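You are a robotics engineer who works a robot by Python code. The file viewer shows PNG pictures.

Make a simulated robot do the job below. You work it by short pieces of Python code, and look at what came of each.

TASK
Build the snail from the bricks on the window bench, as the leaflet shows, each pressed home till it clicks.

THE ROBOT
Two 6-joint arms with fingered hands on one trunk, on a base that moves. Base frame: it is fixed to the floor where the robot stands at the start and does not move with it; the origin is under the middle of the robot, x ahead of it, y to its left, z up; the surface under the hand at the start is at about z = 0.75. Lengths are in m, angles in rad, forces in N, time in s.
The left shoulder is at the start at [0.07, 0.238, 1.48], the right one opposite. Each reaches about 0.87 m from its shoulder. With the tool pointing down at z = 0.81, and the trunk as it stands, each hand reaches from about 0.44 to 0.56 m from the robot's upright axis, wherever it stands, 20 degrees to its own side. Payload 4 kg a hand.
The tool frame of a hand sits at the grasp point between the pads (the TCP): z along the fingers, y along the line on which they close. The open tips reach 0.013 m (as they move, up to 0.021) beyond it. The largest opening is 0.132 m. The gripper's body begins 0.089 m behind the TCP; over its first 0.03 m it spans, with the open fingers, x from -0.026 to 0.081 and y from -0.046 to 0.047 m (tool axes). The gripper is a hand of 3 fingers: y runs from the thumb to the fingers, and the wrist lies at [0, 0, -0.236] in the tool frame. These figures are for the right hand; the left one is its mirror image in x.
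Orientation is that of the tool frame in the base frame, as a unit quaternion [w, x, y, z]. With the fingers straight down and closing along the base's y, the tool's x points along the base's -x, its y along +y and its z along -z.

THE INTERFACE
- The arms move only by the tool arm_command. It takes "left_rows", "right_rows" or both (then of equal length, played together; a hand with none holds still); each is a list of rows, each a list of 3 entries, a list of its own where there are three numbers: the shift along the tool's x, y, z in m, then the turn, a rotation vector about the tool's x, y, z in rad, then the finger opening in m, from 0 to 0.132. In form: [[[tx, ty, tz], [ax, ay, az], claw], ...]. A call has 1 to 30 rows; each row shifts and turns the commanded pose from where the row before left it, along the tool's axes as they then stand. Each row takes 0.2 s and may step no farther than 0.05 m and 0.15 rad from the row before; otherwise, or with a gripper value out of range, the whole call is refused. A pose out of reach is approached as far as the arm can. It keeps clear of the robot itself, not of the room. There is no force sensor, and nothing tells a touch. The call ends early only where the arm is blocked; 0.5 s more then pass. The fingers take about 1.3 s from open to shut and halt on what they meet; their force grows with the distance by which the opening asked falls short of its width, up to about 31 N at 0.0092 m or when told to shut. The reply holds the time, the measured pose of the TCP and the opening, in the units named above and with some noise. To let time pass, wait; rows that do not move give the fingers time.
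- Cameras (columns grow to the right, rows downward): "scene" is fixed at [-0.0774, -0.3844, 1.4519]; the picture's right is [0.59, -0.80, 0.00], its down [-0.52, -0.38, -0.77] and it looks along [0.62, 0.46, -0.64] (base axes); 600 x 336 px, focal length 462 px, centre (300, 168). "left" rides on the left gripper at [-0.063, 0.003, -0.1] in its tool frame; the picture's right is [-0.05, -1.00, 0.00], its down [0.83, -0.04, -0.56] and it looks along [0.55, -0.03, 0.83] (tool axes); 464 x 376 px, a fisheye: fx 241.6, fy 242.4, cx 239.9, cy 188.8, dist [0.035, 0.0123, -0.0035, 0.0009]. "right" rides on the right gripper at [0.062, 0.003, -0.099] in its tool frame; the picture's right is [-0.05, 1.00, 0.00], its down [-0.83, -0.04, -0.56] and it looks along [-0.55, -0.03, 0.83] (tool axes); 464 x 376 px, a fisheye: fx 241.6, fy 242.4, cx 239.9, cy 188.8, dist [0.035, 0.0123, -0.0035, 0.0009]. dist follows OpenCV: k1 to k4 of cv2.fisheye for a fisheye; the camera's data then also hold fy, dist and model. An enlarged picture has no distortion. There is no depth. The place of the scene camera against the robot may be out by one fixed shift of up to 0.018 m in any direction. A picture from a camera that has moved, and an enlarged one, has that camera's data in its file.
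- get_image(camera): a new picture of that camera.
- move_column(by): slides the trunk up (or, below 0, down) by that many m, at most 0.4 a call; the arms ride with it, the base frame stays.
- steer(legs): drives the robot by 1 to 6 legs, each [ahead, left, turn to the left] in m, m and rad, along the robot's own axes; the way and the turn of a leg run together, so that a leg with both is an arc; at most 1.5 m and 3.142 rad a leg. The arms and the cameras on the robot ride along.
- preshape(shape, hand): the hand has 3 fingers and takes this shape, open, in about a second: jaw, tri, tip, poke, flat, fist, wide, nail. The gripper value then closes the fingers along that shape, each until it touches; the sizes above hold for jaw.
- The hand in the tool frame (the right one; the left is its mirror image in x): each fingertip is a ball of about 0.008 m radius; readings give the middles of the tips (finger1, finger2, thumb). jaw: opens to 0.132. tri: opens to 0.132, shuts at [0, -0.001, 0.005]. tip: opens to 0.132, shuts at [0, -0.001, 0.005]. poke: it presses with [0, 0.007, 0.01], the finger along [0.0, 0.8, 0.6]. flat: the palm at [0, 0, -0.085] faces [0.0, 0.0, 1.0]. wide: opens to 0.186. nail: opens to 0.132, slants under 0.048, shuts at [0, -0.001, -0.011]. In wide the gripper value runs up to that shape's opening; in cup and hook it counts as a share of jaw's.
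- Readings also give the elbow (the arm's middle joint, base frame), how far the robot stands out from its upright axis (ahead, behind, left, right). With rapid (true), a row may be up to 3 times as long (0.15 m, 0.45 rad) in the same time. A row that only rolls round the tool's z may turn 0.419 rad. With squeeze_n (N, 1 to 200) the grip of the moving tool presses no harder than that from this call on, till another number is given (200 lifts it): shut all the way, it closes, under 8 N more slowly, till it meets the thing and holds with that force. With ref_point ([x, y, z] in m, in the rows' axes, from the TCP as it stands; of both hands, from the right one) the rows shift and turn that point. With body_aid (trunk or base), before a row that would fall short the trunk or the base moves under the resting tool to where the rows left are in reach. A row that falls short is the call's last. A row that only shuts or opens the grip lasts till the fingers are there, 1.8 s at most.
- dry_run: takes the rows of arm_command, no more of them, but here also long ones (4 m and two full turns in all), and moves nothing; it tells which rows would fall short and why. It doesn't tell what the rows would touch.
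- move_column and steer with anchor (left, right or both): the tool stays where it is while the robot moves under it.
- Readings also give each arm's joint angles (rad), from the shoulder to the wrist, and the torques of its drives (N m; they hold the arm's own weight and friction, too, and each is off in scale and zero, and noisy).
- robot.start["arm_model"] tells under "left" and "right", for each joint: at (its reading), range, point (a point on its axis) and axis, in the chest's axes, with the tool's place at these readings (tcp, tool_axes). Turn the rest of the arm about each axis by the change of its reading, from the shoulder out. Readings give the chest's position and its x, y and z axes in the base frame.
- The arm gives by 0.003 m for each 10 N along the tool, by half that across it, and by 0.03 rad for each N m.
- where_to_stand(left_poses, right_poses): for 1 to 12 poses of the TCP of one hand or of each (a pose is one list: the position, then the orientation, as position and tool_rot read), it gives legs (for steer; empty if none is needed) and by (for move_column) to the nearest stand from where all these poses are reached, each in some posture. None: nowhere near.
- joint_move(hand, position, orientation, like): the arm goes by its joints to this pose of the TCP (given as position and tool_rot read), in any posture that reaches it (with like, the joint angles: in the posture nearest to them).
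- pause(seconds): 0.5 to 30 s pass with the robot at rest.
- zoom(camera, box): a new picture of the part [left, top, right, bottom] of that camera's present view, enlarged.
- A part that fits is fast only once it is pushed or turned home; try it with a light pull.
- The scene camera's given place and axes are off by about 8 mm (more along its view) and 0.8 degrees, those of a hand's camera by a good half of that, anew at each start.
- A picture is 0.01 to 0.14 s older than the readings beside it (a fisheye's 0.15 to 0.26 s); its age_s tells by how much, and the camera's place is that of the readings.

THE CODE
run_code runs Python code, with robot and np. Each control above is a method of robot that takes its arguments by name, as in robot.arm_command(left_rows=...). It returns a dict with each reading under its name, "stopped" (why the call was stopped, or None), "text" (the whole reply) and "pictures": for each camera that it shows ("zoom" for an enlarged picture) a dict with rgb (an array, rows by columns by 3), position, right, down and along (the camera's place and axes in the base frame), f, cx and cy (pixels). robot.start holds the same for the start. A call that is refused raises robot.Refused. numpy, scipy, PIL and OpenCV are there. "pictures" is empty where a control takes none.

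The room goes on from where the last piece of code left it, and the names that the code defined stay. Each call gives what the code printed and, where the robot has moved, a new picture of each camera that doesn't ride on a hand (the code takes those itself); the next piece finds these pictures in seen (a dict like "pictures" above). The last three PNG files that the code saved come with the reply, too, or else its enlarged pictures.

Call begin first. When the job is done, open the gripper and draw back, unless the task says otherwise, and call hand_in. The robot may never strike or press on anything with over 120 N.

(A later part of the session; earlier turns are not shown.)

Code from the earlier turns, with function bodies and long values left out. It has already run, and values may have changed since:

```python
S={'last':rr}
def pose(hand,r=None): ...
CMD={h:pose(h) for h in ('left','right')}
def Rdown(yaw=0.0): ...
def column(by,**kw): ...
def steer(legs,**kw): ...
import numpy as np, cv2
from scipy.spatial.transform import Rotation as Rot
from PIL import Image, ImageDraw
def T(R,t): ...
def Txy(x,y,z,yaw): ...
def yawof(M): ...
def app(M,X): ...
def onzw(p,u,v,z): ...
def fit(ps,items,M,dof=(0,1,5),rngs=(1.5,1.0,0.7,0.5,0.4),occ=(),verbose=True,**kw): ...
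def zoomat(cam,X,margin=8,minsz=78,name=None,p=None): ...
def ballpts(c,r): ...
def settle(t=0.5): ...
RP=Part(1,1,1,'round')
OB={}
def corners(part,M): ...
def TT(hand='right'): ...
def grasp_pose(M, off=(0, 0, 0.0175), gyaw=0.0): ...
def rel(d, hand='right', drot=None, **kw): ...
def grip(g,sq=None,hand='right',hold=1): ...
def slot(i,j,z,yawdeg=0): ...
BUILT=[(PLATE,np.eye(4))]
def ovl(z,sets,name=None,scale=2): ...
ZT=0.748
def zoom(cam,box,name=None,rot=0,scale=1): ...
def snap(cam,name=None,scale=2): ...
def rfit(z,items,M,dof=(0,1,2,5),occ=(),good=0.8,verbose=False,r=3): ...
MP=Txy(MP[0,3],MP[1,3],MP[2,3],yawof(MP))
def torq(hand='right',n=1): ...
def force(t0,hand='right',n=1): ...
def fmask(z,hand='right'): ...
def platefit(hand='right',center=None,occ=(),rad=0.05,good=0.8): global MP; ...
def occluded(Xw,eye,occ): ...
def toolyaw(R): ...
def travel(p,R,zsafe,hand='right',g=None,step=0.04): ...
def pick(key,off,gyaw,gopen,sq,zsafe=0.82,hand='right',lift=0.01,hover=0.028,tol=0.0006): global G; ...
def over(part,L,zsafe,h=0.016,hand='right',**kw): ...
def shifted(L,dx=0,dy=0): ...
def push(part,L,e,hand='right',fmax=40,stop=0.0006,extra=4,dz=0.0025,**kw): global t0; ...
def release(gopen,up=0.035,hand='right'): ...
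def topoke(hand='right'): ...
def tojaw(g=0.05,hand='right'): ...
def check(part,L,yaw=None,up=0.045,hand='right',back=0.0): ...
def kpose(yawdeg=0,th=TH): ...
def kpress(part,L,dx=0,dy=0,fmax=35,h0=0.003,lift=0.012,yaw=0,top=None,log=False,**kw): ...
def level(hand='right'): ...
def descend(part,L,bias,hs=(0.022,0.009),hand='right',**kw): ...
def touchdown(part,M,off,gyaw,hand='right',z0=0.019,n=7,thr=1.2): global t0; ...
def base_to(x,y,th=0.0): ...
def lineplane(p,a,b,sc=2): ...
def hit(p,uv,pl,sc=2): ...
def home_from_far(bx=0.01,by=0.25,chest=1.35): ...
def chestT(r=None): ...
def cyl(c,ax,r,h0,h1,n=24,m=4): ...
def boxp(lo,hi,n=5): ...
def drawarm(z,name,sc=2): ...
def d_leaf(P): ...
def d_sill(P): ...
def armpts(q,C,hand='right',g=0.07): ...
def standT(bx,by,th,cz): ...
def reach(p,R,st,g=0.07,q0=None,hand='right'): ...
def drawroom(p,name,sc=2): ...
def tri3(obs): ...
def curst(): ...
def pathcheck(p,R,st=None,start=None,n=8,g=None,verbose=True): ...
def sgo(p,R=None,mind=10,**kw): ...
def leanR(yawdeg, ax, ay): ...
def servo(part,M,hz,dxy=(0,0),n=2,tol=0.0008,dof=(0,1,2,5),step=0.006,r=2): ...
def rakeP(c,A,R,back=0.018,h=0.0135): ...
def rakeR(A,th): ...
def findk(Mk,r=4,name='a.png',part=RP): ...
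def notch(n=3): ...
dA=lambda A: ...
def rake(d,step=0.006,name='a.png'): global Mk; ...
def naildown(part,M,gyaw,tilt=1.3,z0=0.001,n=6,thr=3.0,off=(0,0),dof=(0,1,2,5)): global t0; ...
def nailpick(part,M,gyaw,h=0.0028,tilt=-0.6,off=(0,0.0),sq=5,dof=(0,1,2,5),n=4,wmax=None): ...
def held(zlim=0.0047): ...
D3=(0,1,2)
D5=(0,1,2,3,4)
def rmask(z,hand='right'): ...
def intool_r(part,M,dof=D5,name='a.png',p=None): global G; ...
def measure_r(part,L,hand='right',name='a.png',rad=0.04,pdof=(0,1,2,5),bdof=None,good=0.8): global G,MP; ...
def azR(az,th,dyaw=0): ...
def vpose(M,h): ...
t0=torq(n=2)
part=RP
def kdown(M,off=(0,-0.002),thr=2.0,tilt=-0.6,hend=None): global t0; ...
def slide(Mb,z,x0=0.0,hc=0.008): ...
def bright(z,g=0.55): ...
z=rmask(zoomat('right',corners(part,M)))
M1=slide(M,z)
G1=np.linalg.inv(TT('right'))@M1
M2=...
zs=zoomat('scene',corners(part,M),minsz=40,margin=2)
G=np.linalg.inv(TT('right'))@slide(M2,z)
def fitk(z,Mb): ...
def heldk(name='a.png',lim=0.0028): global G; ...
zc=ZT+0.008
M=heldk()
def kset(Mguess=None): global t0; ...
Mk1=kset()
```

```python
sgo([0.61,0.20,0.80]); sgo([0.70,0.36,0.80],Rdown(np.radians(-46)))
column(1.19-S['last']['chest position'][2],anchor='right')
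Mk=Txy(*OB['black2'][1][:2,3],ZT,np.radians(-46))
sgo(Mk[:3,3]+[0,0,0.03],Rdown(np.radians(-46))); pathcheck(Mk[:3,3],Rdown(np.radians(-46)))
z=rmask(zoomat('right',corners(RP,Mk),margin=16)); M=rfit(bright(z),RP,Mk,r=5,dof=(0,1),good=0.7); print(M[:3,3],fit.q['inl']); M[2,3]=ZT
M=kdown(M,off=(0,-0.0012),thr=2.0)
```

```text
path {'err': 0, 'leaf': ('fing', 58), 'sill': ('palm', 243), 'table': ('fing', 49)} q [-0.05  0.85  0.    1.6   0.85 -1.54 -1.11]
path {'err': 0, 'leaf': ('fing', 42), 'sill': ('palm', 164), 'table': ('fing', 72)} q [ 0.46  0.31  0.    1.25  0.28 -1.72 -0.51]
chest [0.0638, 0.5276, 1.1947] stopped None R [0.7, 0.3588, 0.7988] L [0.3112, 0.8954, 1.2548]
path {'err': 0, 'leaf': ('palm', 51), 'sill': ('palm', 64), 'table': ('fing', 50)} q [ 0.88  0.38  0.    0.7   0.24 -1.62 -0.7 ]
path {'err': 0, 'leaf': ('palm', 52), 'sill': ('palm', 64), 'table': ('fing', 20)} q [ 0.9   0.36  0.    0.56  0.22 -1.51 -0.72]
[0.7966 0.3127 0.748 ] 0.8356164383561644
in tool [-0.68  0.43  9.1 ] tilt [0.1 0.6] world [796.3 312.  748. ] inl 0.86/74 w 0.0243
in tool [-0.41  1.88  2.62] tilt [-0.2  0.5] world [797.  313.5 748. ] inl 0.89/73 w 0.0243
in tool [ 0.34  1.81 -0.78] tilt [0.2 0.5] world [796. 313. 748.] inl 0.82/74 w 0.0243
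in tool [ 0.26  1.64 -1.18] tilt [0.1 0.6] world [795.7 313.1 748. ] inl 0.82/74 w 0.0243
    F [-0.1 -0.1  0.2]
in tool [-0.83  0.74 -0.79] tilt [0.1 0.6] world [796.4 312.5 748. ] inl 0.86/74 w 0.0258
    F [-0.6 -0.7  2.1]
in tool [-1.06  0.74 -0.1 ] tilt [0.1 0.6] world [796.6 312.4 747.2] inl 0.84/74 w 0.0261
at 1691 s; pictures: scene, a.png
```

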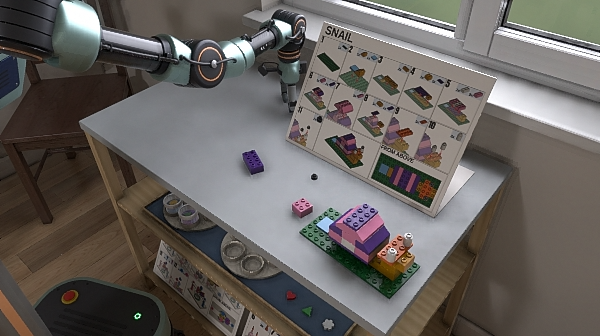

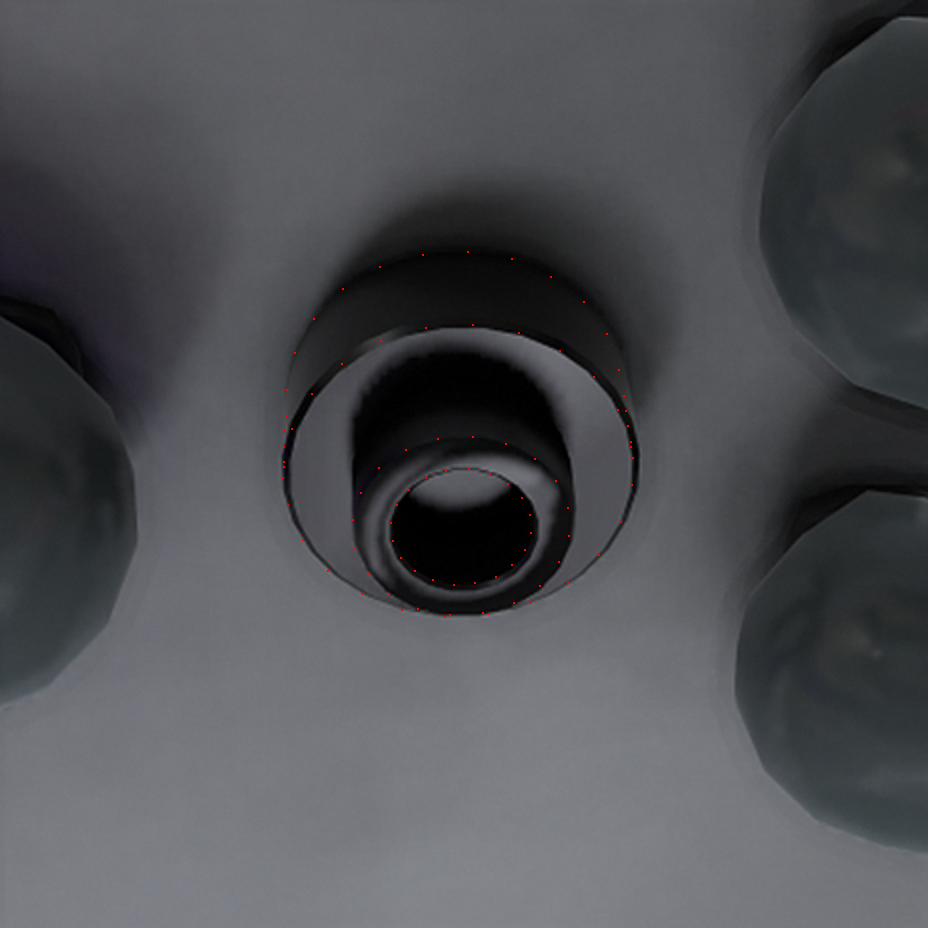

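```python
grip(0.0,1); G=np.linalg.inv(TT('right'))@M; G[:3,3]=[0,0.001,-0.0005]; M=heldk(name='c.png')
rel([0,0,0.008],step=0.008); settle(); M=heldk()
zc=ZT+0.007
sgo([0.72,0.345,zc],Rdown(np.radians(-30)),step=0.015); M=heldk()
column(1.27-S['last']['chest position'][2],anchor='right'); M=heldk()
sgo([0.612,0.31,zc],Rdown(np.radians(-5)),step=0.015); M=heldk()
sgo([0.600,0.165,zc],step=0.015); M=heldk()
```

```text
grip 0.0068 [[12.4, 9.4, -10.6], [-12.0, 10.4, -11.1], [0.3, -15.0, -12.2]]
t 1692 in tool [ 0.09  0.39 -0.13] raw [-0.1  0.4  0.1] tilt [-0.6  1.8] world [795.9 312.8 747.2] inl 0.85/61 w 0.0068
t 1693 in tool [0.16 0.29 0.2 ] raw [-0.2  0.3  0.7] tilt [-1.1 -0.8] world [796.3 311.3 755.7] inl 0.93/60 w 0.0066
path {'err': 0, 'leaf': ('palm', 53), 'sill': ('palm', 73), 'table': ('fing', 27)} q [ 0.53  0.36  0.    1.23  0.31 -1.79 -0.81]
t 1695 in tool [0.15 0.32 0.18] raw [-0.4  0.3  1. ] tilt [-1.1 -1.1] world [719.1 346.5 753. ] inl 0.90/61 w 0.0066
chest [0.0641, 0.5281, 1.2648] stopped None R [0.7197, 0.3463, 0.7524] L [0.3126, 0.8963, 1.3292]
t 1697 in tool [ 0.34  0.56 -0.04] raw [-0.3  0.5  0.9] tilt [-2.4 -2.2] world [719.7 347.  752.4] inl 0.85/60 w 0.0066
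path {'err': 0, 'leaf': ('fing', 53), 'sill': ('palm', 152), 'table': ('fing', 24)} q [ 0.1   0.46  0.    1.58  0.46 -1.69 -1.12]
t 1700 in tool [-1.09 -8.05 -3.95] raw [ 0.3 -7.9 -5.9] tilt [ 7.8 37. ] world [613.2 300.5 760.5] inl 0.55/22 w 0.0
path {'err': 0, 'leaf': ('fing', 41), 'sill': ('palm', 245), 'table': ('fing', 27)} q [-0.1   0.87  0.    1.5   0.87 -1.44 -1.18]
t 1703 in tool [-1.96 -8.8  -4.4 ] raw [  2.7  -8.3 -11.1] tilt [14.  40.8] world [600.3 157.2 756.8] inl 0.74/23 w 0.0
at 1703 s; pictures: scene, c.png, a.png
```

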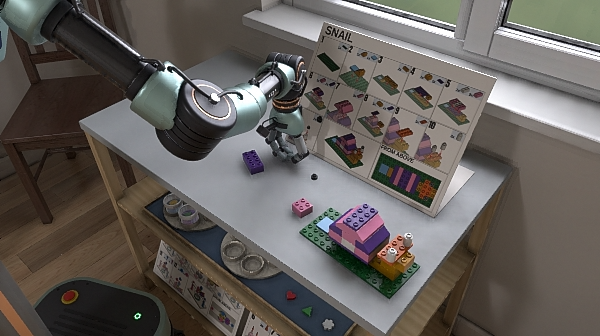

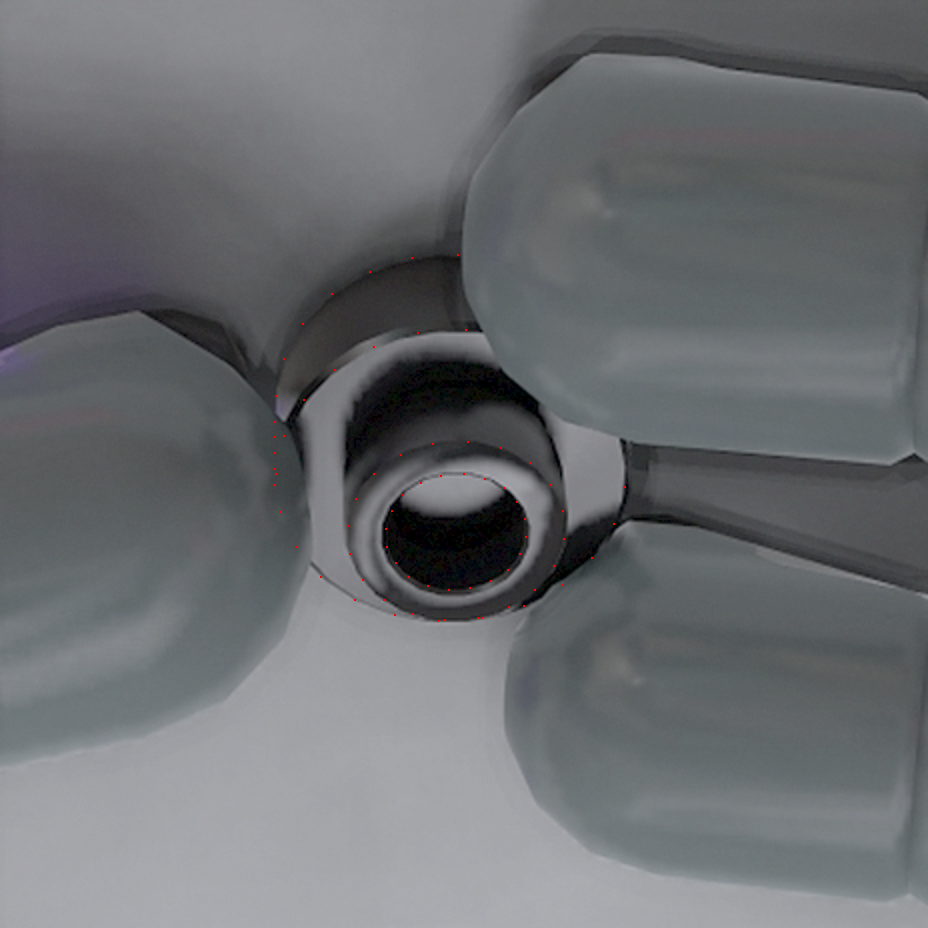

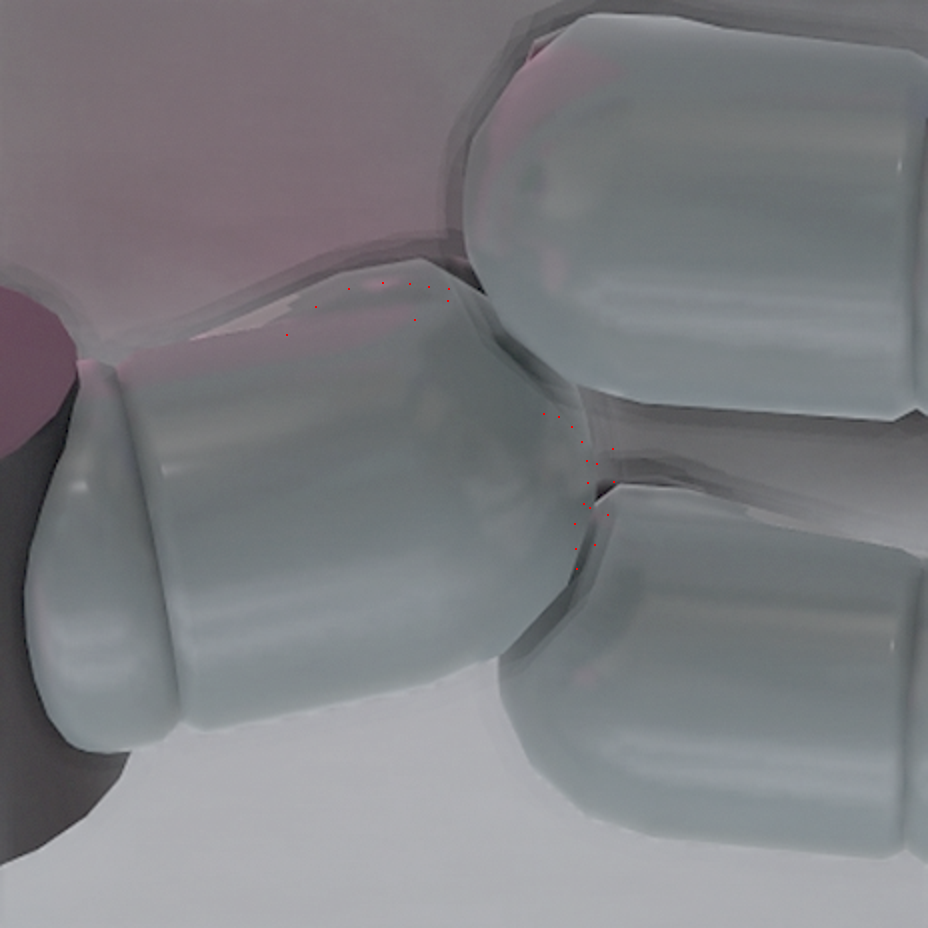

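```python
sgo([0.60,0.20,0.83]); grip(0.06,5)
sgo([0.66,0.36,0.85])
p=snap('right','b.png'); z=zoom('scene',[180,60,360,160],'c.png',0,2)
```

```text
path {'err': 0, 'leaf': ('fing', 45), 'sill': ('palm', 250), 'table': ('fing', 34)} q [-0.1   0.99  0.    1.72  0.98 -1.57 -1.  ]
grip 0.057 [[12.0, 37.4, -3.4], [-12.1, 37.3, -2.8], [-0.1, -37.4, -4.9]]
path {'err': 0, 'leaf': ('fing', 66), 'sill': ('palm', 212), 'table': ('fing', 104)} q [ 0.37  0.36  0.    1.57  0.36 -1.96 -1.12]
at 1708 s; pictures: scene, b.png, c.png
```

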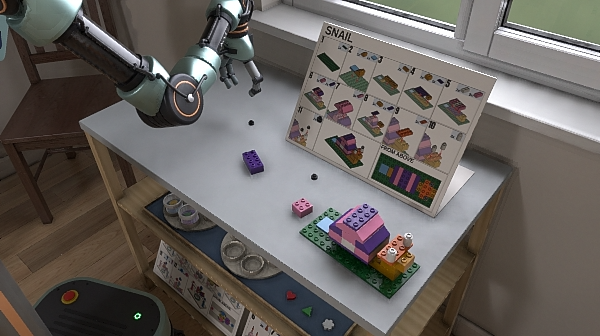

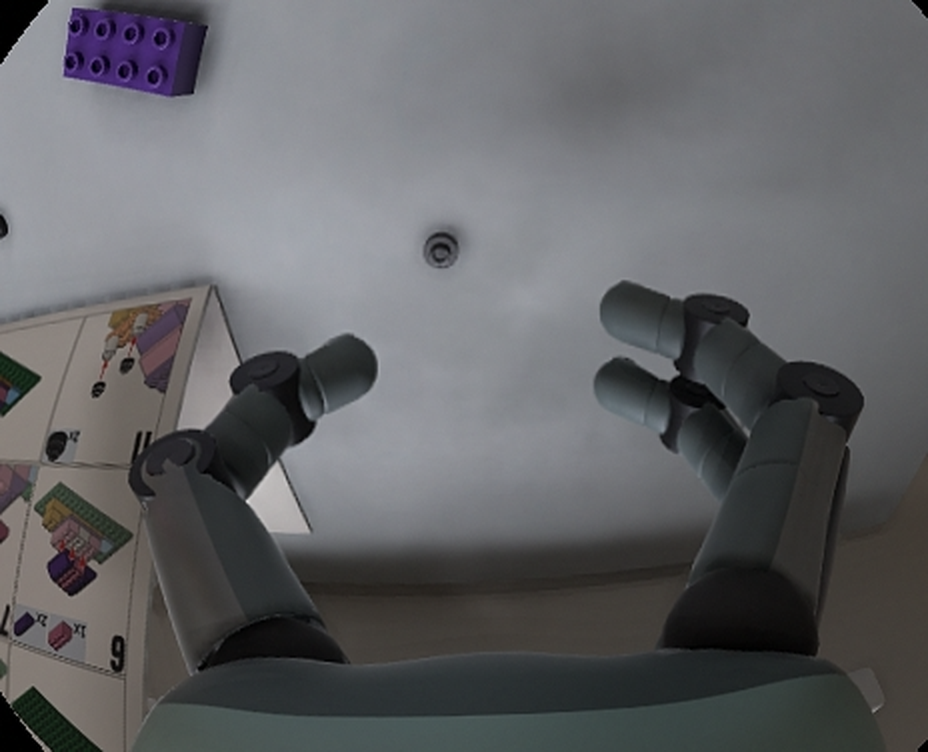

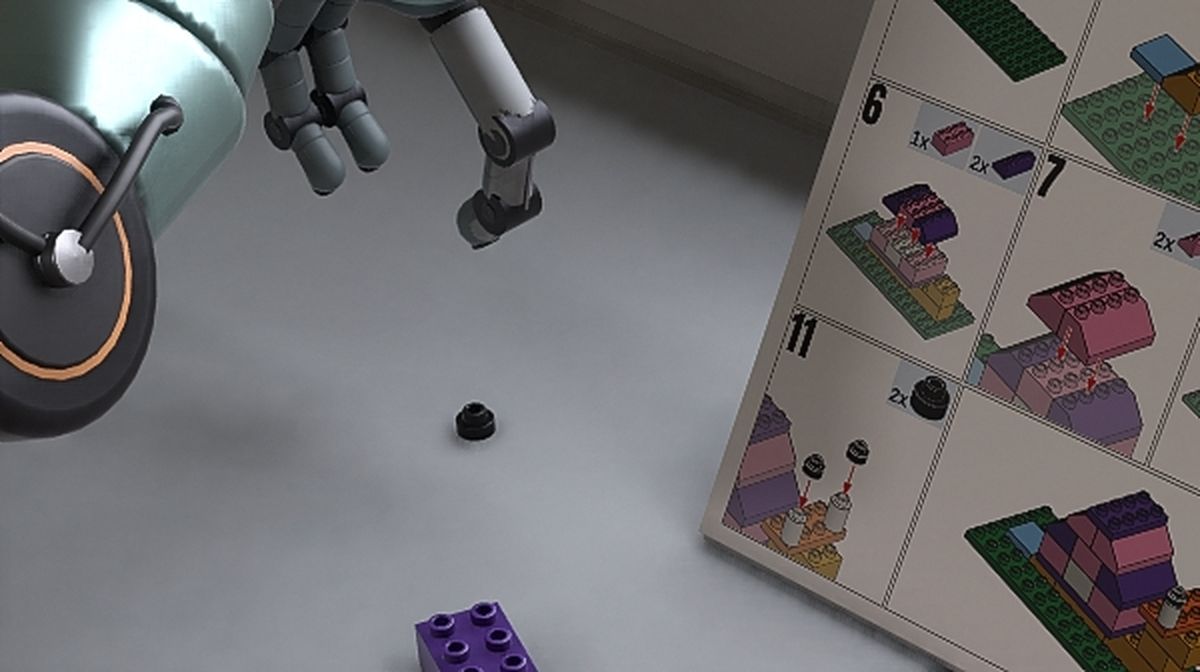

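```python
c=onzw(p,441/2,251/2,ZT+0.0104); print(c)
yw=np.radians(-7); Mk=Txy(c[0],c[1],ZT,yw)
sgo(Mk[:3,3]+[0.006,0,0.03],Rdown(yw),g=0.024)
z=rmask(zoomat('right',corners(RP,Mk),margin=16)); M=rfit(bright(z),RP,Mk,r=5,dof=(0,1),good=0.7); print(M[:3,3],fit.q['inl']); M[2,3]=ZT
def ktable(M,zt=None,name=None):
    # pose of a plate that lies on the bench: free fit, slid along the ray to the bench's height
    z=rmask(zoomat('right',corners(RP,M),margin=10)); zb=bright(z)
    M2=rfit(zb,RP,M,dof=D3,good=0.7,r=2); raw=M2[2,3]
    o=np.array(z['position']); c=app(M2,[0,0,0.008])[0]; zt=ZT if zt is None else zt
    t=(zt+0.008-o[2])/(c[2]-o[2]); M3=M2.copy(); M3[:3,3]+=(o+t*(c-o))-c
    Gt=np.linalg.inv(TT('right'))@M3; Gr=np.linalg.inv(TT('right'))@M2
    print('   in tool',np.round(Gt[:3,3]*1000,2),'raw',np.round(Gr[:3,3]*1000,2),'inl %.2f'%fit.q['inl'])
    if name: ovl(zb,[(RP,M3)],name)
    return M3
def kservo(M,gx=0.0064,gy=-0.0008,gz=0.0017,n=6):
    for k in range(n+1):
        gp,gR=grasp_pose(M,(gx,-gy,gz+(0.005 if k==0 else 0)),0.0); Tm=TT('right'); d=gp-Tm[:3,3]
        if (k>1 and np.abs(d).max()<0.0006) or k==n: break
        rel(d if k<2 else 0.7*d,drot=Rot.from_matrix(gR@Tm[:3,:3].T).as_rotvec() if k<2 else None,step=0.006); settle()
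        M=ktable(M,name='a.png')
    return M
M=kservo(M)
```

```text
[0.6603 0.3417 0.7584]
path {'err': 0, 'leaf': ('fing', 60), 'sill': ('palm', 194), 'table': ('fing', 50)} q [ 0.32  0.36  0.    1.4   0.34 -1.74 -1.15]
[0.6613 0.3416 0.748 ] 0.9178082191780822
   in tool [ 6.12 -1.15  7.36] raw [ 5.18 -1.23  8.99] inl 0.92
   in tool [ 6.22 -1.09  2.34] raw [ 5.19 -1.18  4.05] inl 0.89
at 1713 s; pictures: scene, a.png
```

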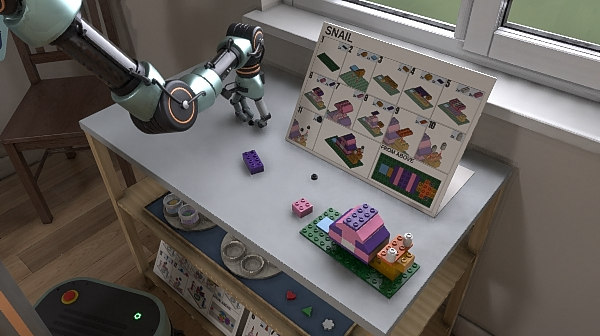

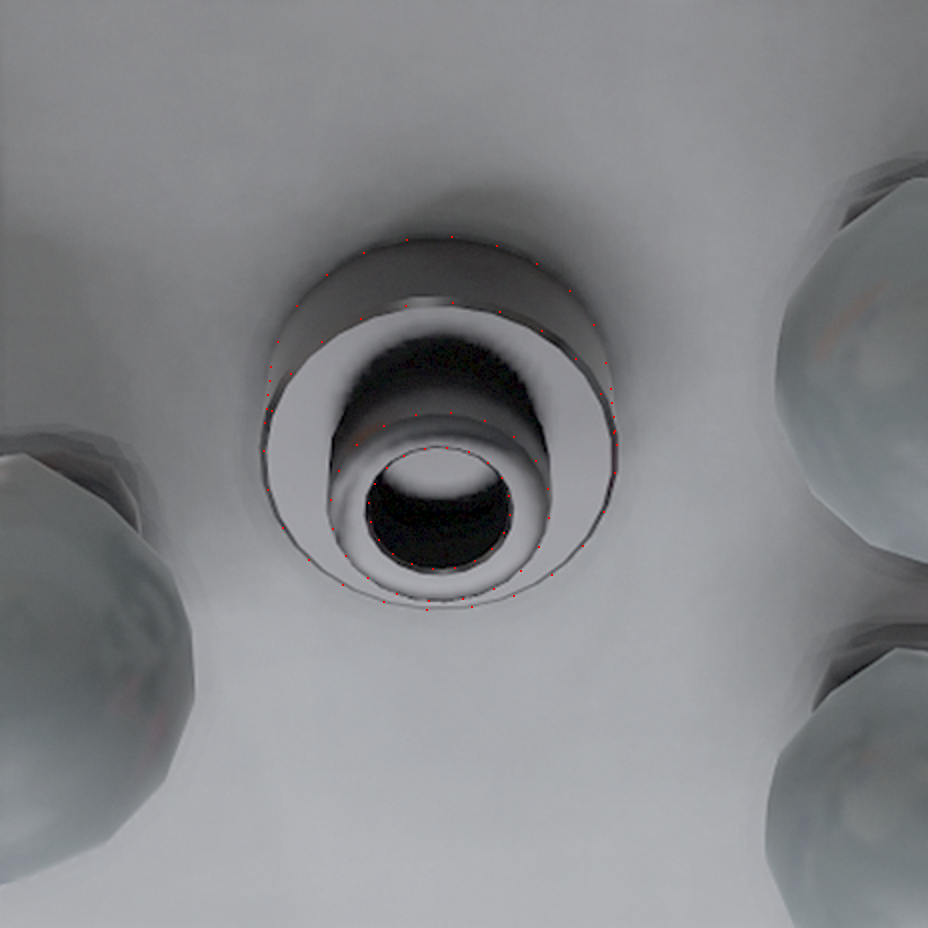

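```python
rel([0,0,-0.0007]); settle(); M=ktable(M)
grip(0.0,3); settle(); print(np.round(np.array(S['last']['right_fingertips'])*1000,1).tolist(),S['last']['right_grip_width'])
M=ktable(M,name='a.png')
```

```text
in tool [ 5.95 -1.23  1.74] raw [ 4.7  -1.34  3.79] inl 0.86
grip 0.0056 [[11.9, 12.5, -10.4], [-12.1, 5.8, -12.2], [-0.3, -14.2, -10.8]]
[[11.9, 12.5, -10.4], [-12.1, 5.8, -12.2], [-0.3, -14.2, -10.8]] 0.0056
   in tool [ 5.94 -0.39  2.24] raw [ 5.11 -0.45  3.6 ] inl 0.89
at 1716 s; pictures: scene, a.png
```

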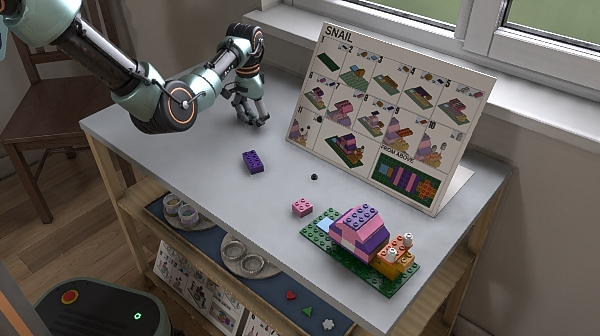

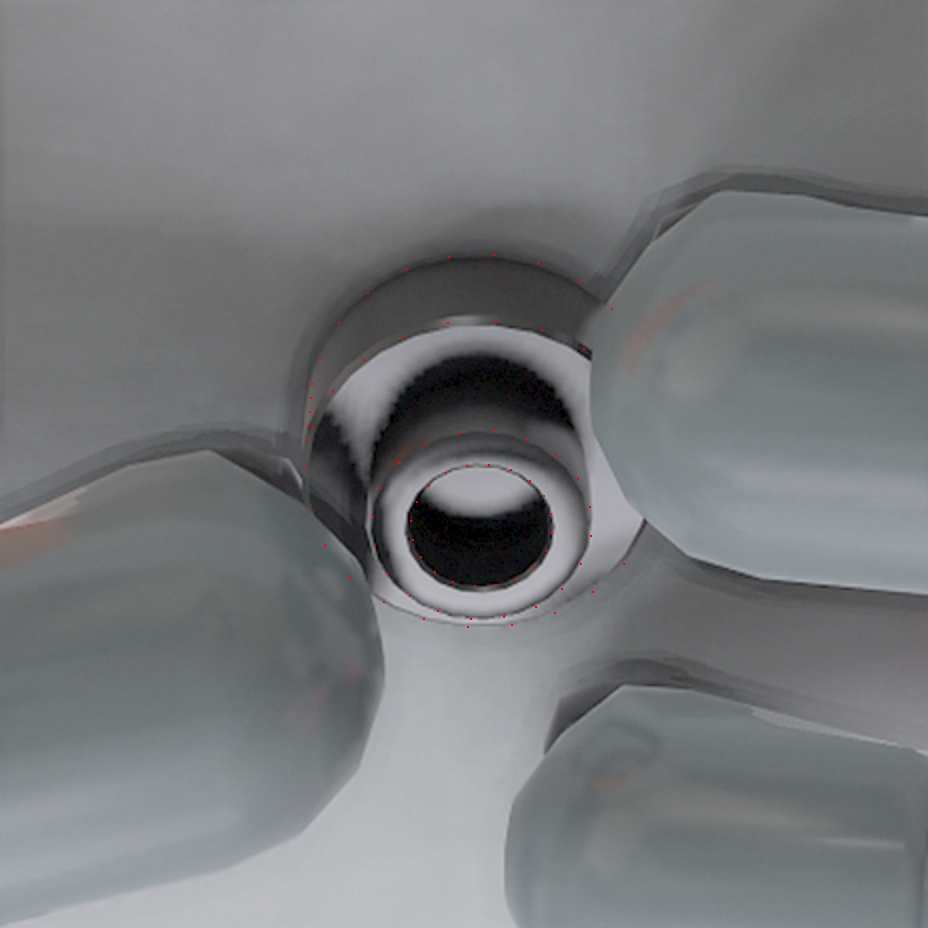

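```python
def fitk(z,Mb):
    zb=bright(z); M2=fit(zb,RP,Mb,dof=D5,rngs=(0.7,0.5,0.4,0.3),verbose=False); q=dict(fit.q)
    if q['inl']<0.7:
        M3=rfit(zb,RP,Mb,dof=D5,good=0.7,r=2)
        if fit.q['inl']>q['inl']: M2,q=M3,dict(fit.q)
    S['kraw']=(np.linalg.inv(TT('right'))@M2)[:3,3]; fit.q=q
    return slide(M2,z,x0=S['kx'],hc=0.0035)
def heldk(name='a.png',lim=0.0042):
    global G
    Mb=TT('right')@G; z=rmask(zoomat('right',corners(RP,Mb))); M=fitk(z,Mb); G=np.linalg.inv(TT('right'))@M; w=S['last']['right_grip_width']
    print('t %.0f in tool'%S['last']['time'],np.round(G[:3,3]*1000,2),'raw',np.round(S['kraw']*1000,1),'tilt',np.round(np.degrees(G[:2,2]),1),'world',np.round(M[:3,3]*1000,1),'inl %.2f/%d'%(fit.q['inl'],fit.q['n']),'w',w)
    if name: ovl(bright(z),[(RP,M)],name)
    if G[2,3]>lim or fit.q['inl']<0.5 or w<0.003 or np.degrees(np.linalg.norm(G[:2,2]))>12: raise RuntimeError('slipping?')
    return M
G=np.linalg.inv(TT('right'))@M; S['kx']=G[0,3]
M=heldk(); S['bad']=False
rel([0,0,0.005],step=0.005); settle(); M=heldk()
zc=CMD['right'][0][2]
for w in ([0.63,0.33],[0.66,0.37],[0.612,0.31],[0.605,0.25],[0.600,0.165],[0.61,0.22],[0.60,0.16]):
    sgo([w[0],w[1],zc],step=0.02); M=heldk()
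```

```text
t 1716 in tool [ 6.04 -0.5   2.5 ] raw [ 5.3 -0.6  3.7] tilt [-1.6  0.4] world [661.2 341.6 747.7] inl 0.95/63 w 0.0056
t 1717 in tool [ 6.05 -0.53  2.54] raw [ 5.3 -0.6  3.8] tilt [-1.7  0.6] world [661.9 342.6 751.6] inl 0.87/63 w 0.0055
path {'err': 0, 'leaf': ('fing', 65), 'sill': ('palm', 196), 'table': ('fing', 25)} q [ 0.19  0.38  0.    1.49  0.38 -1.7  -1.09]
t 1718 in tool [ 6.04 -0.62  2.47] raw [ 5.4 -0.7  3.5] tilt [-1.6  1. ] world [624.2 329.6 751.5] inl 0.91/64 w 0.0055
path {'err': 0, 'leaf': ('fing', 69), 'sill': ('palm', 200), 'table': ('fing', 24)} q [ 0.33  0.27  0.    1.34  0.26 -1.69 -1.12]
t 1720 in tool [ 6.08 -0.45  2.5 ] raw [ 5.3 -0.5  3.8] tilt [-2.2  0.3] world [654.4 371.3 749.8] inl 0.92/63 w 0.0055
path {'err': 0, 'leaf': ('fing', 57), 'sill': ('palm', 205), 'table': ('fing', 24)} q [ 0.11  0.45  0.    1.57  0.45 -1.69 -1.06]
t 1721 in tool [ 6.06 -0.65  2.36] raw [ 5.3 -0.7  3.6] tilt [-2.   1.4] world [605.8 311.1 751.4] inl 0.91/64 w 0.0055
path {'err': 0, 'leaf': ('fing', 43), 'sill': ('palm', 245), 'table': ('fing', 25)} q [ 0.02  0.63  0.    1.57  0.63 -1.6  -1.06]
t 1723 in tool [ 6.1  -0.62  2.42] raw [ 5.3 -0.7  3.8] tilt [-2.5  1.3] world [598.1 248.8 748.5] inl 0.94/64 w 0.0055
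path {'err': 0, 'leaf': ('fing', 37), 'sill': ('palm', 248), 'table': ('fing', 23)} q [-0.1   0.86  0.    1.49  0.87 -1.43 -1.12]
t 1725 in tool [ 6.1  -0.64  2.41] raw [ 5.2 -0.7  4. ] tilt [-2.5  1.5] world [595.8 164.7 749.3] inl 0.92/64 w 0.0055
path {'err': 0, 'leaf': ('fing', 34), 'sill': ('palm', 241), 'table': ('fing', 24)} q [ 0.    0.71  0.    1.53  0.71 -1.55 -1.09]
t 1726 in tool [ 6.14 -0.62  2.46] raw [ 5.3 -0.7  3.9] tilt [-3.3  1.3] world [604.4 219.5 751.2] inl 0.91/64 w 0.0055
path {'err': 0, 'leaf': ('fing', 35), 'sill': ('palm', 241), 'table': ('fing', 25)} q [-0.11  0.88  0.    1.49  0.88 -1.42 -1.13]
t 1729 in tool [ 6.15 -0.56  2.47] raw [ 5.2 -0.6  4.1] tilt [-3.4  0.9] world [590.8 161.9 751.9] inl 0.91/64 w 0.0055
at 1729 s; pictures: scene, a.png
```

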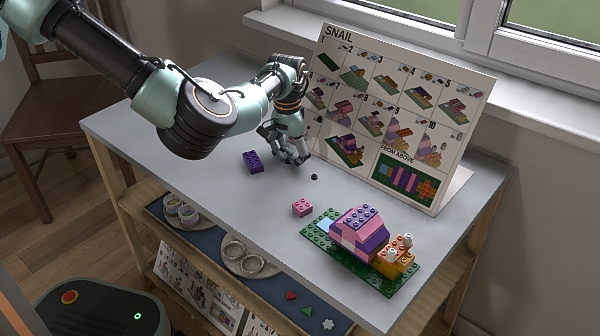

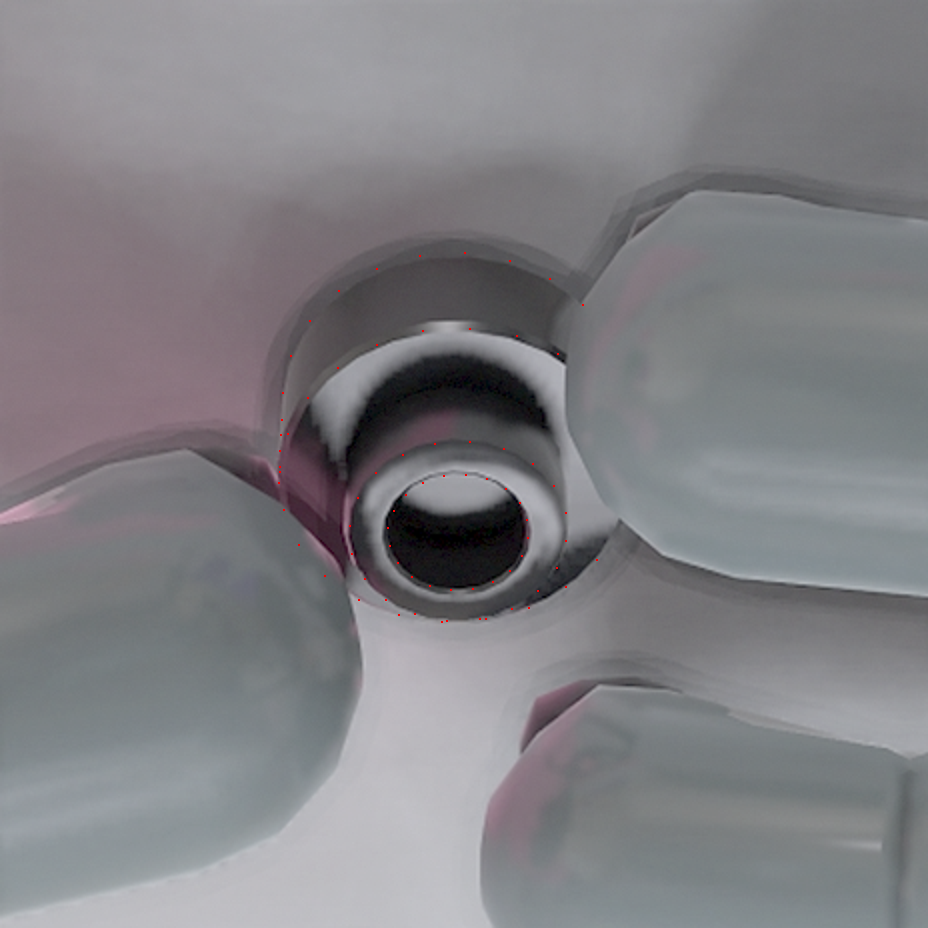

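```python
def base_anchor(x,y,th):
    b=S['last']['robot x, y, heading']; d=Rot.from_euler('z',-b[2]).apply([x-b[0],y-b[1],0]); legs=[[float(d[0]),float(d[1]),0]]
    if abs(th-b[2])>0.02: legs.append([0,0,float(th-b[2])])
    r=steer(legs,anchor='right')
    if r['stopped']: raise RuntimeError(r['stopped'])
sgo([0.585,0.16,ZT+0.010],step=0.01)
base_anchor(0.035,0.42,0.0); M=heldk()
sgo([0.585,0.15,ZT+0.019],step=0.01); M=heldk()
base_to(0.015,0.14,0.0); M=heldk()
print(pose('right')[0])
```

```text
path {'err': 0, 'leaf': ('fing', 42), 'sill': ('palm', 252), 'table': ('fing', 26)} q [-0.18  0.93  0.    1.56  0.93 -1.39 -1.07]
base [0.0392, 0.4187, -0.006] stopped None R [0.5841, 0.156, 0.7573] L [0.4043, 0.6794, 1.3294] out [0.585, 0.262, 0.4, 0.332]
t 1736 in tool [ 6.42 -0.84  2.42] raw [ 5.5 -0.9  4.1] tilt [-7.8 -2.1] world [577.6 156.2 754.9] inl 0.85/65 w 0.0056
path {'err': 0, 'leaf': ('fing', 53), 'sill': ('palm', 263), 'table': ('fing', 30)} q [ 0.44  0.06  0.    1.27  0.05 -1.71 -1.43]
t 1738 in tool [ 6.38 -0.54  2.4 ] raw [ 5.4 -0.6  4.2] tilt [-7.2  2.5] world [578.9 149.2 764. ] inl 0.89/64 w 0.0055
base [0.017, 0.1463, -0.003] stopped None R [0.5607, -0.1287, 0.7667] L [0.3804, 0.3997, 1.3296] out [0.585, 0.262, 0.4, 0.339]
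t 1740 in tool [ 6.36 -0.6   2.42] raw [ 5.4 -0.7  4.1] tilt [-6.9  2. ] world [ 554.3 -128.2  764.3] inl 0.88/64 w 0.0055
[ 0.5607 -0.1287  0.7667]
at 1740 s; pictures: scene, a.png
```

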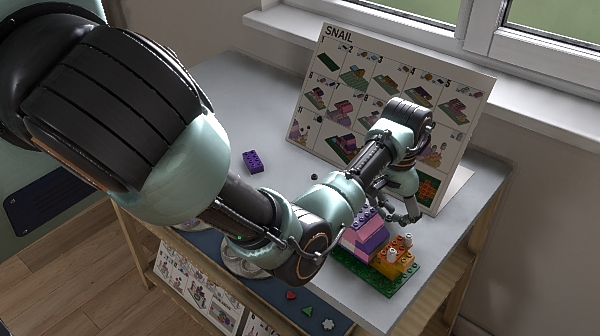

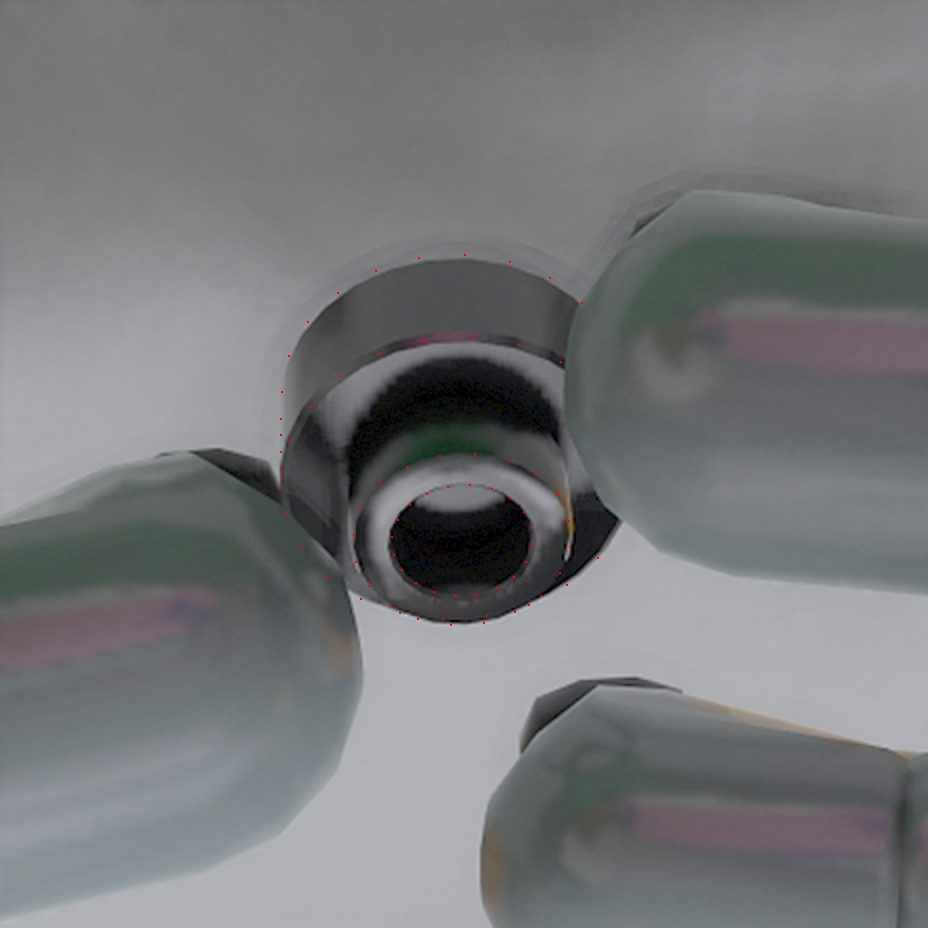

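```python
sgo([0.588,-0.16,ZT+0.019],step=0.01); sgo([0.588,-0.16,ZT+0.007],step=0.006)
def kset():
    global t0
    t0=torq(n=1)
    for k in range(7):
        zt=TT('right')[2,3]
        if zt<ZT+G[2,3]+0.0003 and k>0: break
        rel([0,0,-max(0.001,zt-ZT-G[2,3])],step=0.003); settle(); F=force(t0,n=1); print('   z',round((TT('right')[2,3]-ZT)*1000,1),F.round(1))
        if F[2]>1.2: break
    c=app(TT('right'),G[:3,3])[0]
    grip(0.014); grip(0.024); rel([0,0,0.025],step=0.008); settle()
    Mk=Txy(c[0],c[1],ZT,yawof(MP)+np.pi/2)
    z=rmask(zoomat('right',corners(RP,Mk),margin=16)); M=rfit(bright(z),RP,Mk,r=4,dof=(0,1),good=0.7); print('lies at',M[:3,3],fit.q['inl']); ovl(bright(z),[(RP,M)],'c.png'); M[2,3]=ZT
    return M
Mk2=kset(); OB['black2']=[RP,Mk2]
column(1.31-S['last']['chest position'][2],anchor='right')
L=slot(12,4,0.0896,90)
Gn=T(Rdown(0).T,[0.006,-0.0006,0.0025]); W=MP@L@np.linalg.inv(Gn); print(W[:3,3],toolyaw(W[:3,:3]))
pathcheck(Mk2[:3,3]+[0.006,0,0.002],W[:3,:3])
sgo([0.585,-0.17,W[2,3]+0.016],W[:3,:3],step=0.02); sgo(W[:3,3]+[0,0,0.012],W[:3,:3],step=0.03)
q=platefit('right',(MP@L)[:3,3],rad=0.04); print(MP[:3,3],np.degrees(yawof(MP)),q['inl']); ovl(S['zp'],[(BUILT,MP)],'a.png')
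```

```text
path {'err': 0, 'leaf': ('fing', 34), 'sill': ('palm', 241), 'table': ('fing', 39)} q [ 0.54  0.13  0.    1.11  0.11 -1.65 -1.47]
path {'err': 0, 'leaf': ('fing', 27), 'sill': ('palm', 240), 'table': ('fing', 27)} q [ 0.54  0.13  0.    1.07  0.11 -1.62 -1.47]
   z 2.9 [-1.2 -0.9  3.6]
grip 0.014 [[11.4, 15.2, -9.4], [-11.8, 15.5, -11.4], [0.5, -16.2, -11.9]]
grip 0.0235 [[11.5, 20.2, -11.6], [-11.7, 19.8, -10.8], [-0.4, -20.9, -12.1]]
lies at [ 0.5848 -0.1589  0.746 ] 0.8493150684931506
chest [0.0184, 0.1425, 1.3084] stopped None R [0.5877, -0.1577, 0.7742] L [0.38, 0.4026, 1.3758]
[ 0.4813 -0.2026  0.84  ] -7.929204095701095
path {'err': 0, 'leaf': ('fing', 24), 'sill': ('palm', 238), 'table': ('fing', 22)} q [ 0.58  0.11  0.    0.85  0.1  -1.43 -1.51]
path {'err': 0, 'leaf': ('fing', 43), 'sill': ('palm', 241), 'table': ('fing', 56)} q [ 0.54  0.17  0.    1.25  0.15 -1.79 -1.49]
path {'err': 0, 'leaf': ('fing', 93), 'sill': ('palm', 266), 'table': ('fing', 124)} q [ 0.2   0.35  0.    1.69  0.36 -1.88 -1.39]
[ 0.4633 -0.1127  0.7483] -97.9066272993161 0.9002808988764045
at 1754 s; pictures: scene, c.png, a.png
```

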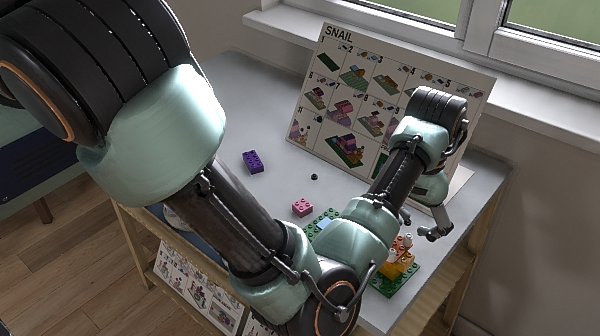

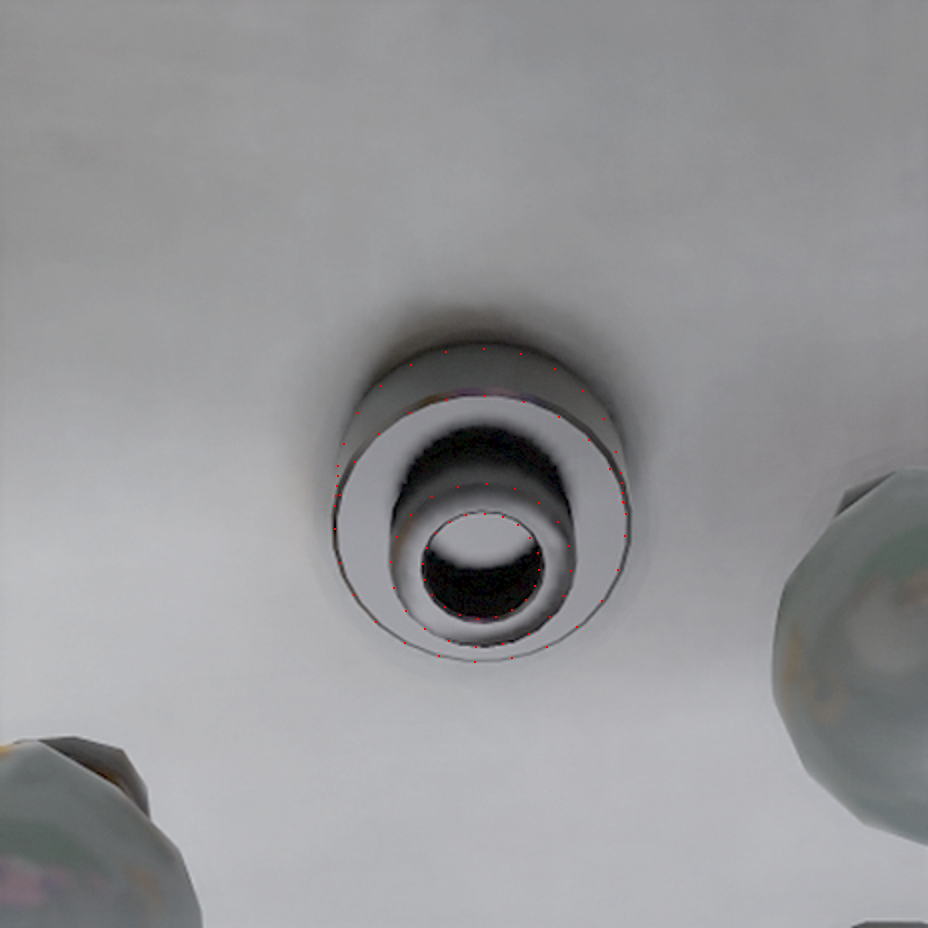

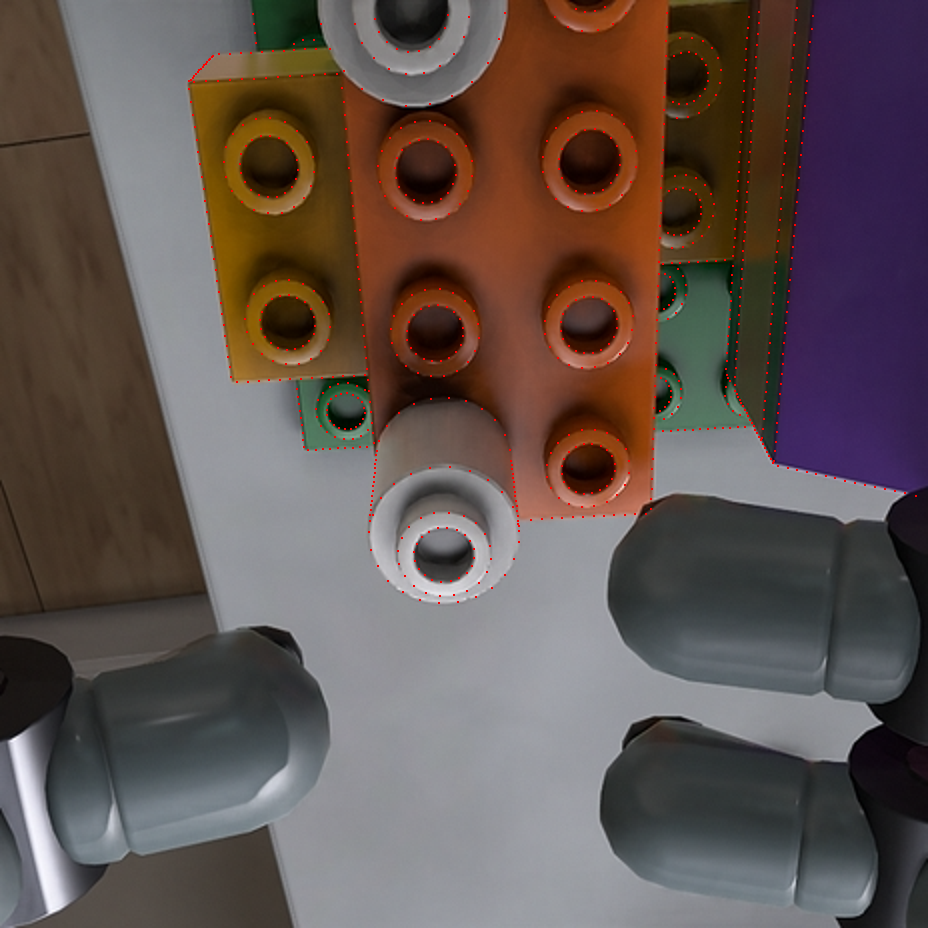

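```python
def measure_k(part,L,hand='right',name='a.png',rad=0.04,good=0.8):
    global MP,G
    Mb=TT(hand)@G; p=snap(hand)
    z1=rmask(zoomat(hand,corners(part,Mb),p=p),hand)
    z2=fmask(zoomat(hand,np.r_[ballpts((MP@L)[:3,3],rad),corners(part,Mb)],p=p),hand)
    Mb=fitk(z1,Mb); q1=fit.q
    MP=rfit(z2,BUILT,MP,dof=(0,1,2,5),occ=[(part,Mb)],good=good); q2=fit.q
    G=np.linalg.inv(TT(hand))@Mb
    E=np.linalg.inv(MP)@Mb; e=E[:3,3]-L[:3,3]; rv=Rot.from_matrix(E[:3,:3]@L[:3,:3].T).as_rotvec()
    print('t %.0f err'%S['last']['time'],np.round(e*1000,2),'rot',np.round(np.degrees(rv),1),'| inl %.2f/%d %.2f/%d'%(q1['inl'],q1['n'],q2['inl'],q2['n']),'| G',np.round(G[:3,3]*1000,1),np.round(np.degrees(G[:2,2]),1),'w',S['last']['right_grip_width'])
    if name: ovl(z2,[(BUILT,MP),(part,Mb)],name)
    S['z1'],S['z2'],S['Mb'],S['q']=z1,z2,Mb,(q1,q2)
    return e,rv
measure=measure_k
def kpick(M):
    global G,t0
    M=ktable(M); M=kservo(M,gx=0.006,gz=0.003)
    # feel the bench to fix the depth along the camera's ray
    t0=torq(n=2)
    for k in range(8):
        rel([0,0,-0.0009]); settle(); F=force(t0,n=2)
        if F[2]>1.3: break
    zs=[]
    for k in range(2): settle(); zs.append(TT('right')[2,3])
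    zt=np.mean(zs)+0.0008; print('bench at',zt,F.round(1))
    M[2,3]=zt; M=ktable(M,zt)
    for k in range(4):
        gp,gR=grasp_pose(M,(0.006,0.0006,0.002),0.0); d=gp-TT('right')[:3,3]
        if k>0 and np.abs(d).max()<0.0006: break
        rel(d+([0,0,0.0005] if k==0 else 0) if k==0 else 0.7*d,step=0.004); settle(); M=ktable(M,zt)
    grip(0.0,3); settle(); M=ktable(M,zt,name='c.png')
    G=np.linalg.inv(TT('right'))@M; S['kx']=G[0,3]
    S['bad']=False; rel([0,0,0.005],step=0.005); settle(); return heldk()
sgo([0.585,-0.17,0.856],step=0.03); sgo(Mk2[:3,3]+[0.006,0,0.02],step=0.02)
M=kpick(Mk2)
```

```text
path {'err': 0, 'leaf': ('fing', 83), 'sill': ('palm', 254), 'table': ('fing', 125)} q [ 0.54  0.17  0.    1.25  0.15 -1.79 -1.5 ]
path {'err': 0, 'leaf': ('fing', 33), 'sill': ('palm', 238), 'table': ('fing', 40)} q [ 0.56  0.12  0.    0.93  0.1  -1.5  -1.51]
   in tool [ 6.92 -0.52 21.11] raw [ 7.05 -0.51 20.86] inl 0.96
   in tool [ 6.69 -0.7   6.27] raw [ 5.65 -0.78  8.09] inl 0.93
   in tool [ 6.58 -1.24  2.4 ] raw [ 5.87 -1.3   3.58] inl 0.90
   in tool [ 6.26 -0.03  2.5 ] raw [ 5.13 -0.1   4.37] inl 0.93
   in tool [ 5.99 -0.21  2.4 ] raw [ 4.9  -0.28  4.2 ] inl 0.89
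   in tool [ 5.25 -1.3   5.  ] raw [ 5.25 -1.31  5.01] inl 0.88
   in tool [ 6.13 -0.85  2.5 ] raw [ 5.23 -0.92  4.  ] inl 0.93
bench at 0.7478 [ 0.7 -0.3  2.9]
   in tool [ 5.56 -2.1  -0.81] raw [ 4.96 -2.16  0.14] inl 0.93
   in tool [ 5.28 -0.84  1.5 ] raw [ 4.65 -0.88  2.5 ] inl 0.92
   in tool [ 6.02 -0.64  1.5 ] raw [ 5.26 -0.69  2.74] inl 0.89
grip 0.0064 [[12.4, 12.1, -10.2], [-12.5, 8.3, -12.0], [-0.2, -13.7, -11.8]]
   in tool [ 5.48 -0.82  2.9 ] raw [ 4.96 -0.86  3.75] inl 0.83
t 1778 in tool [ 5.55 -0.83  3.25] raw [ 5.6 -0.8  3.2] tilt [-1.   3.4] world [ 584.6 -158.6  751.6] inl 0.97/64 w 0.0056
at 1778 s; pictures: scene, c.png, a.png
```

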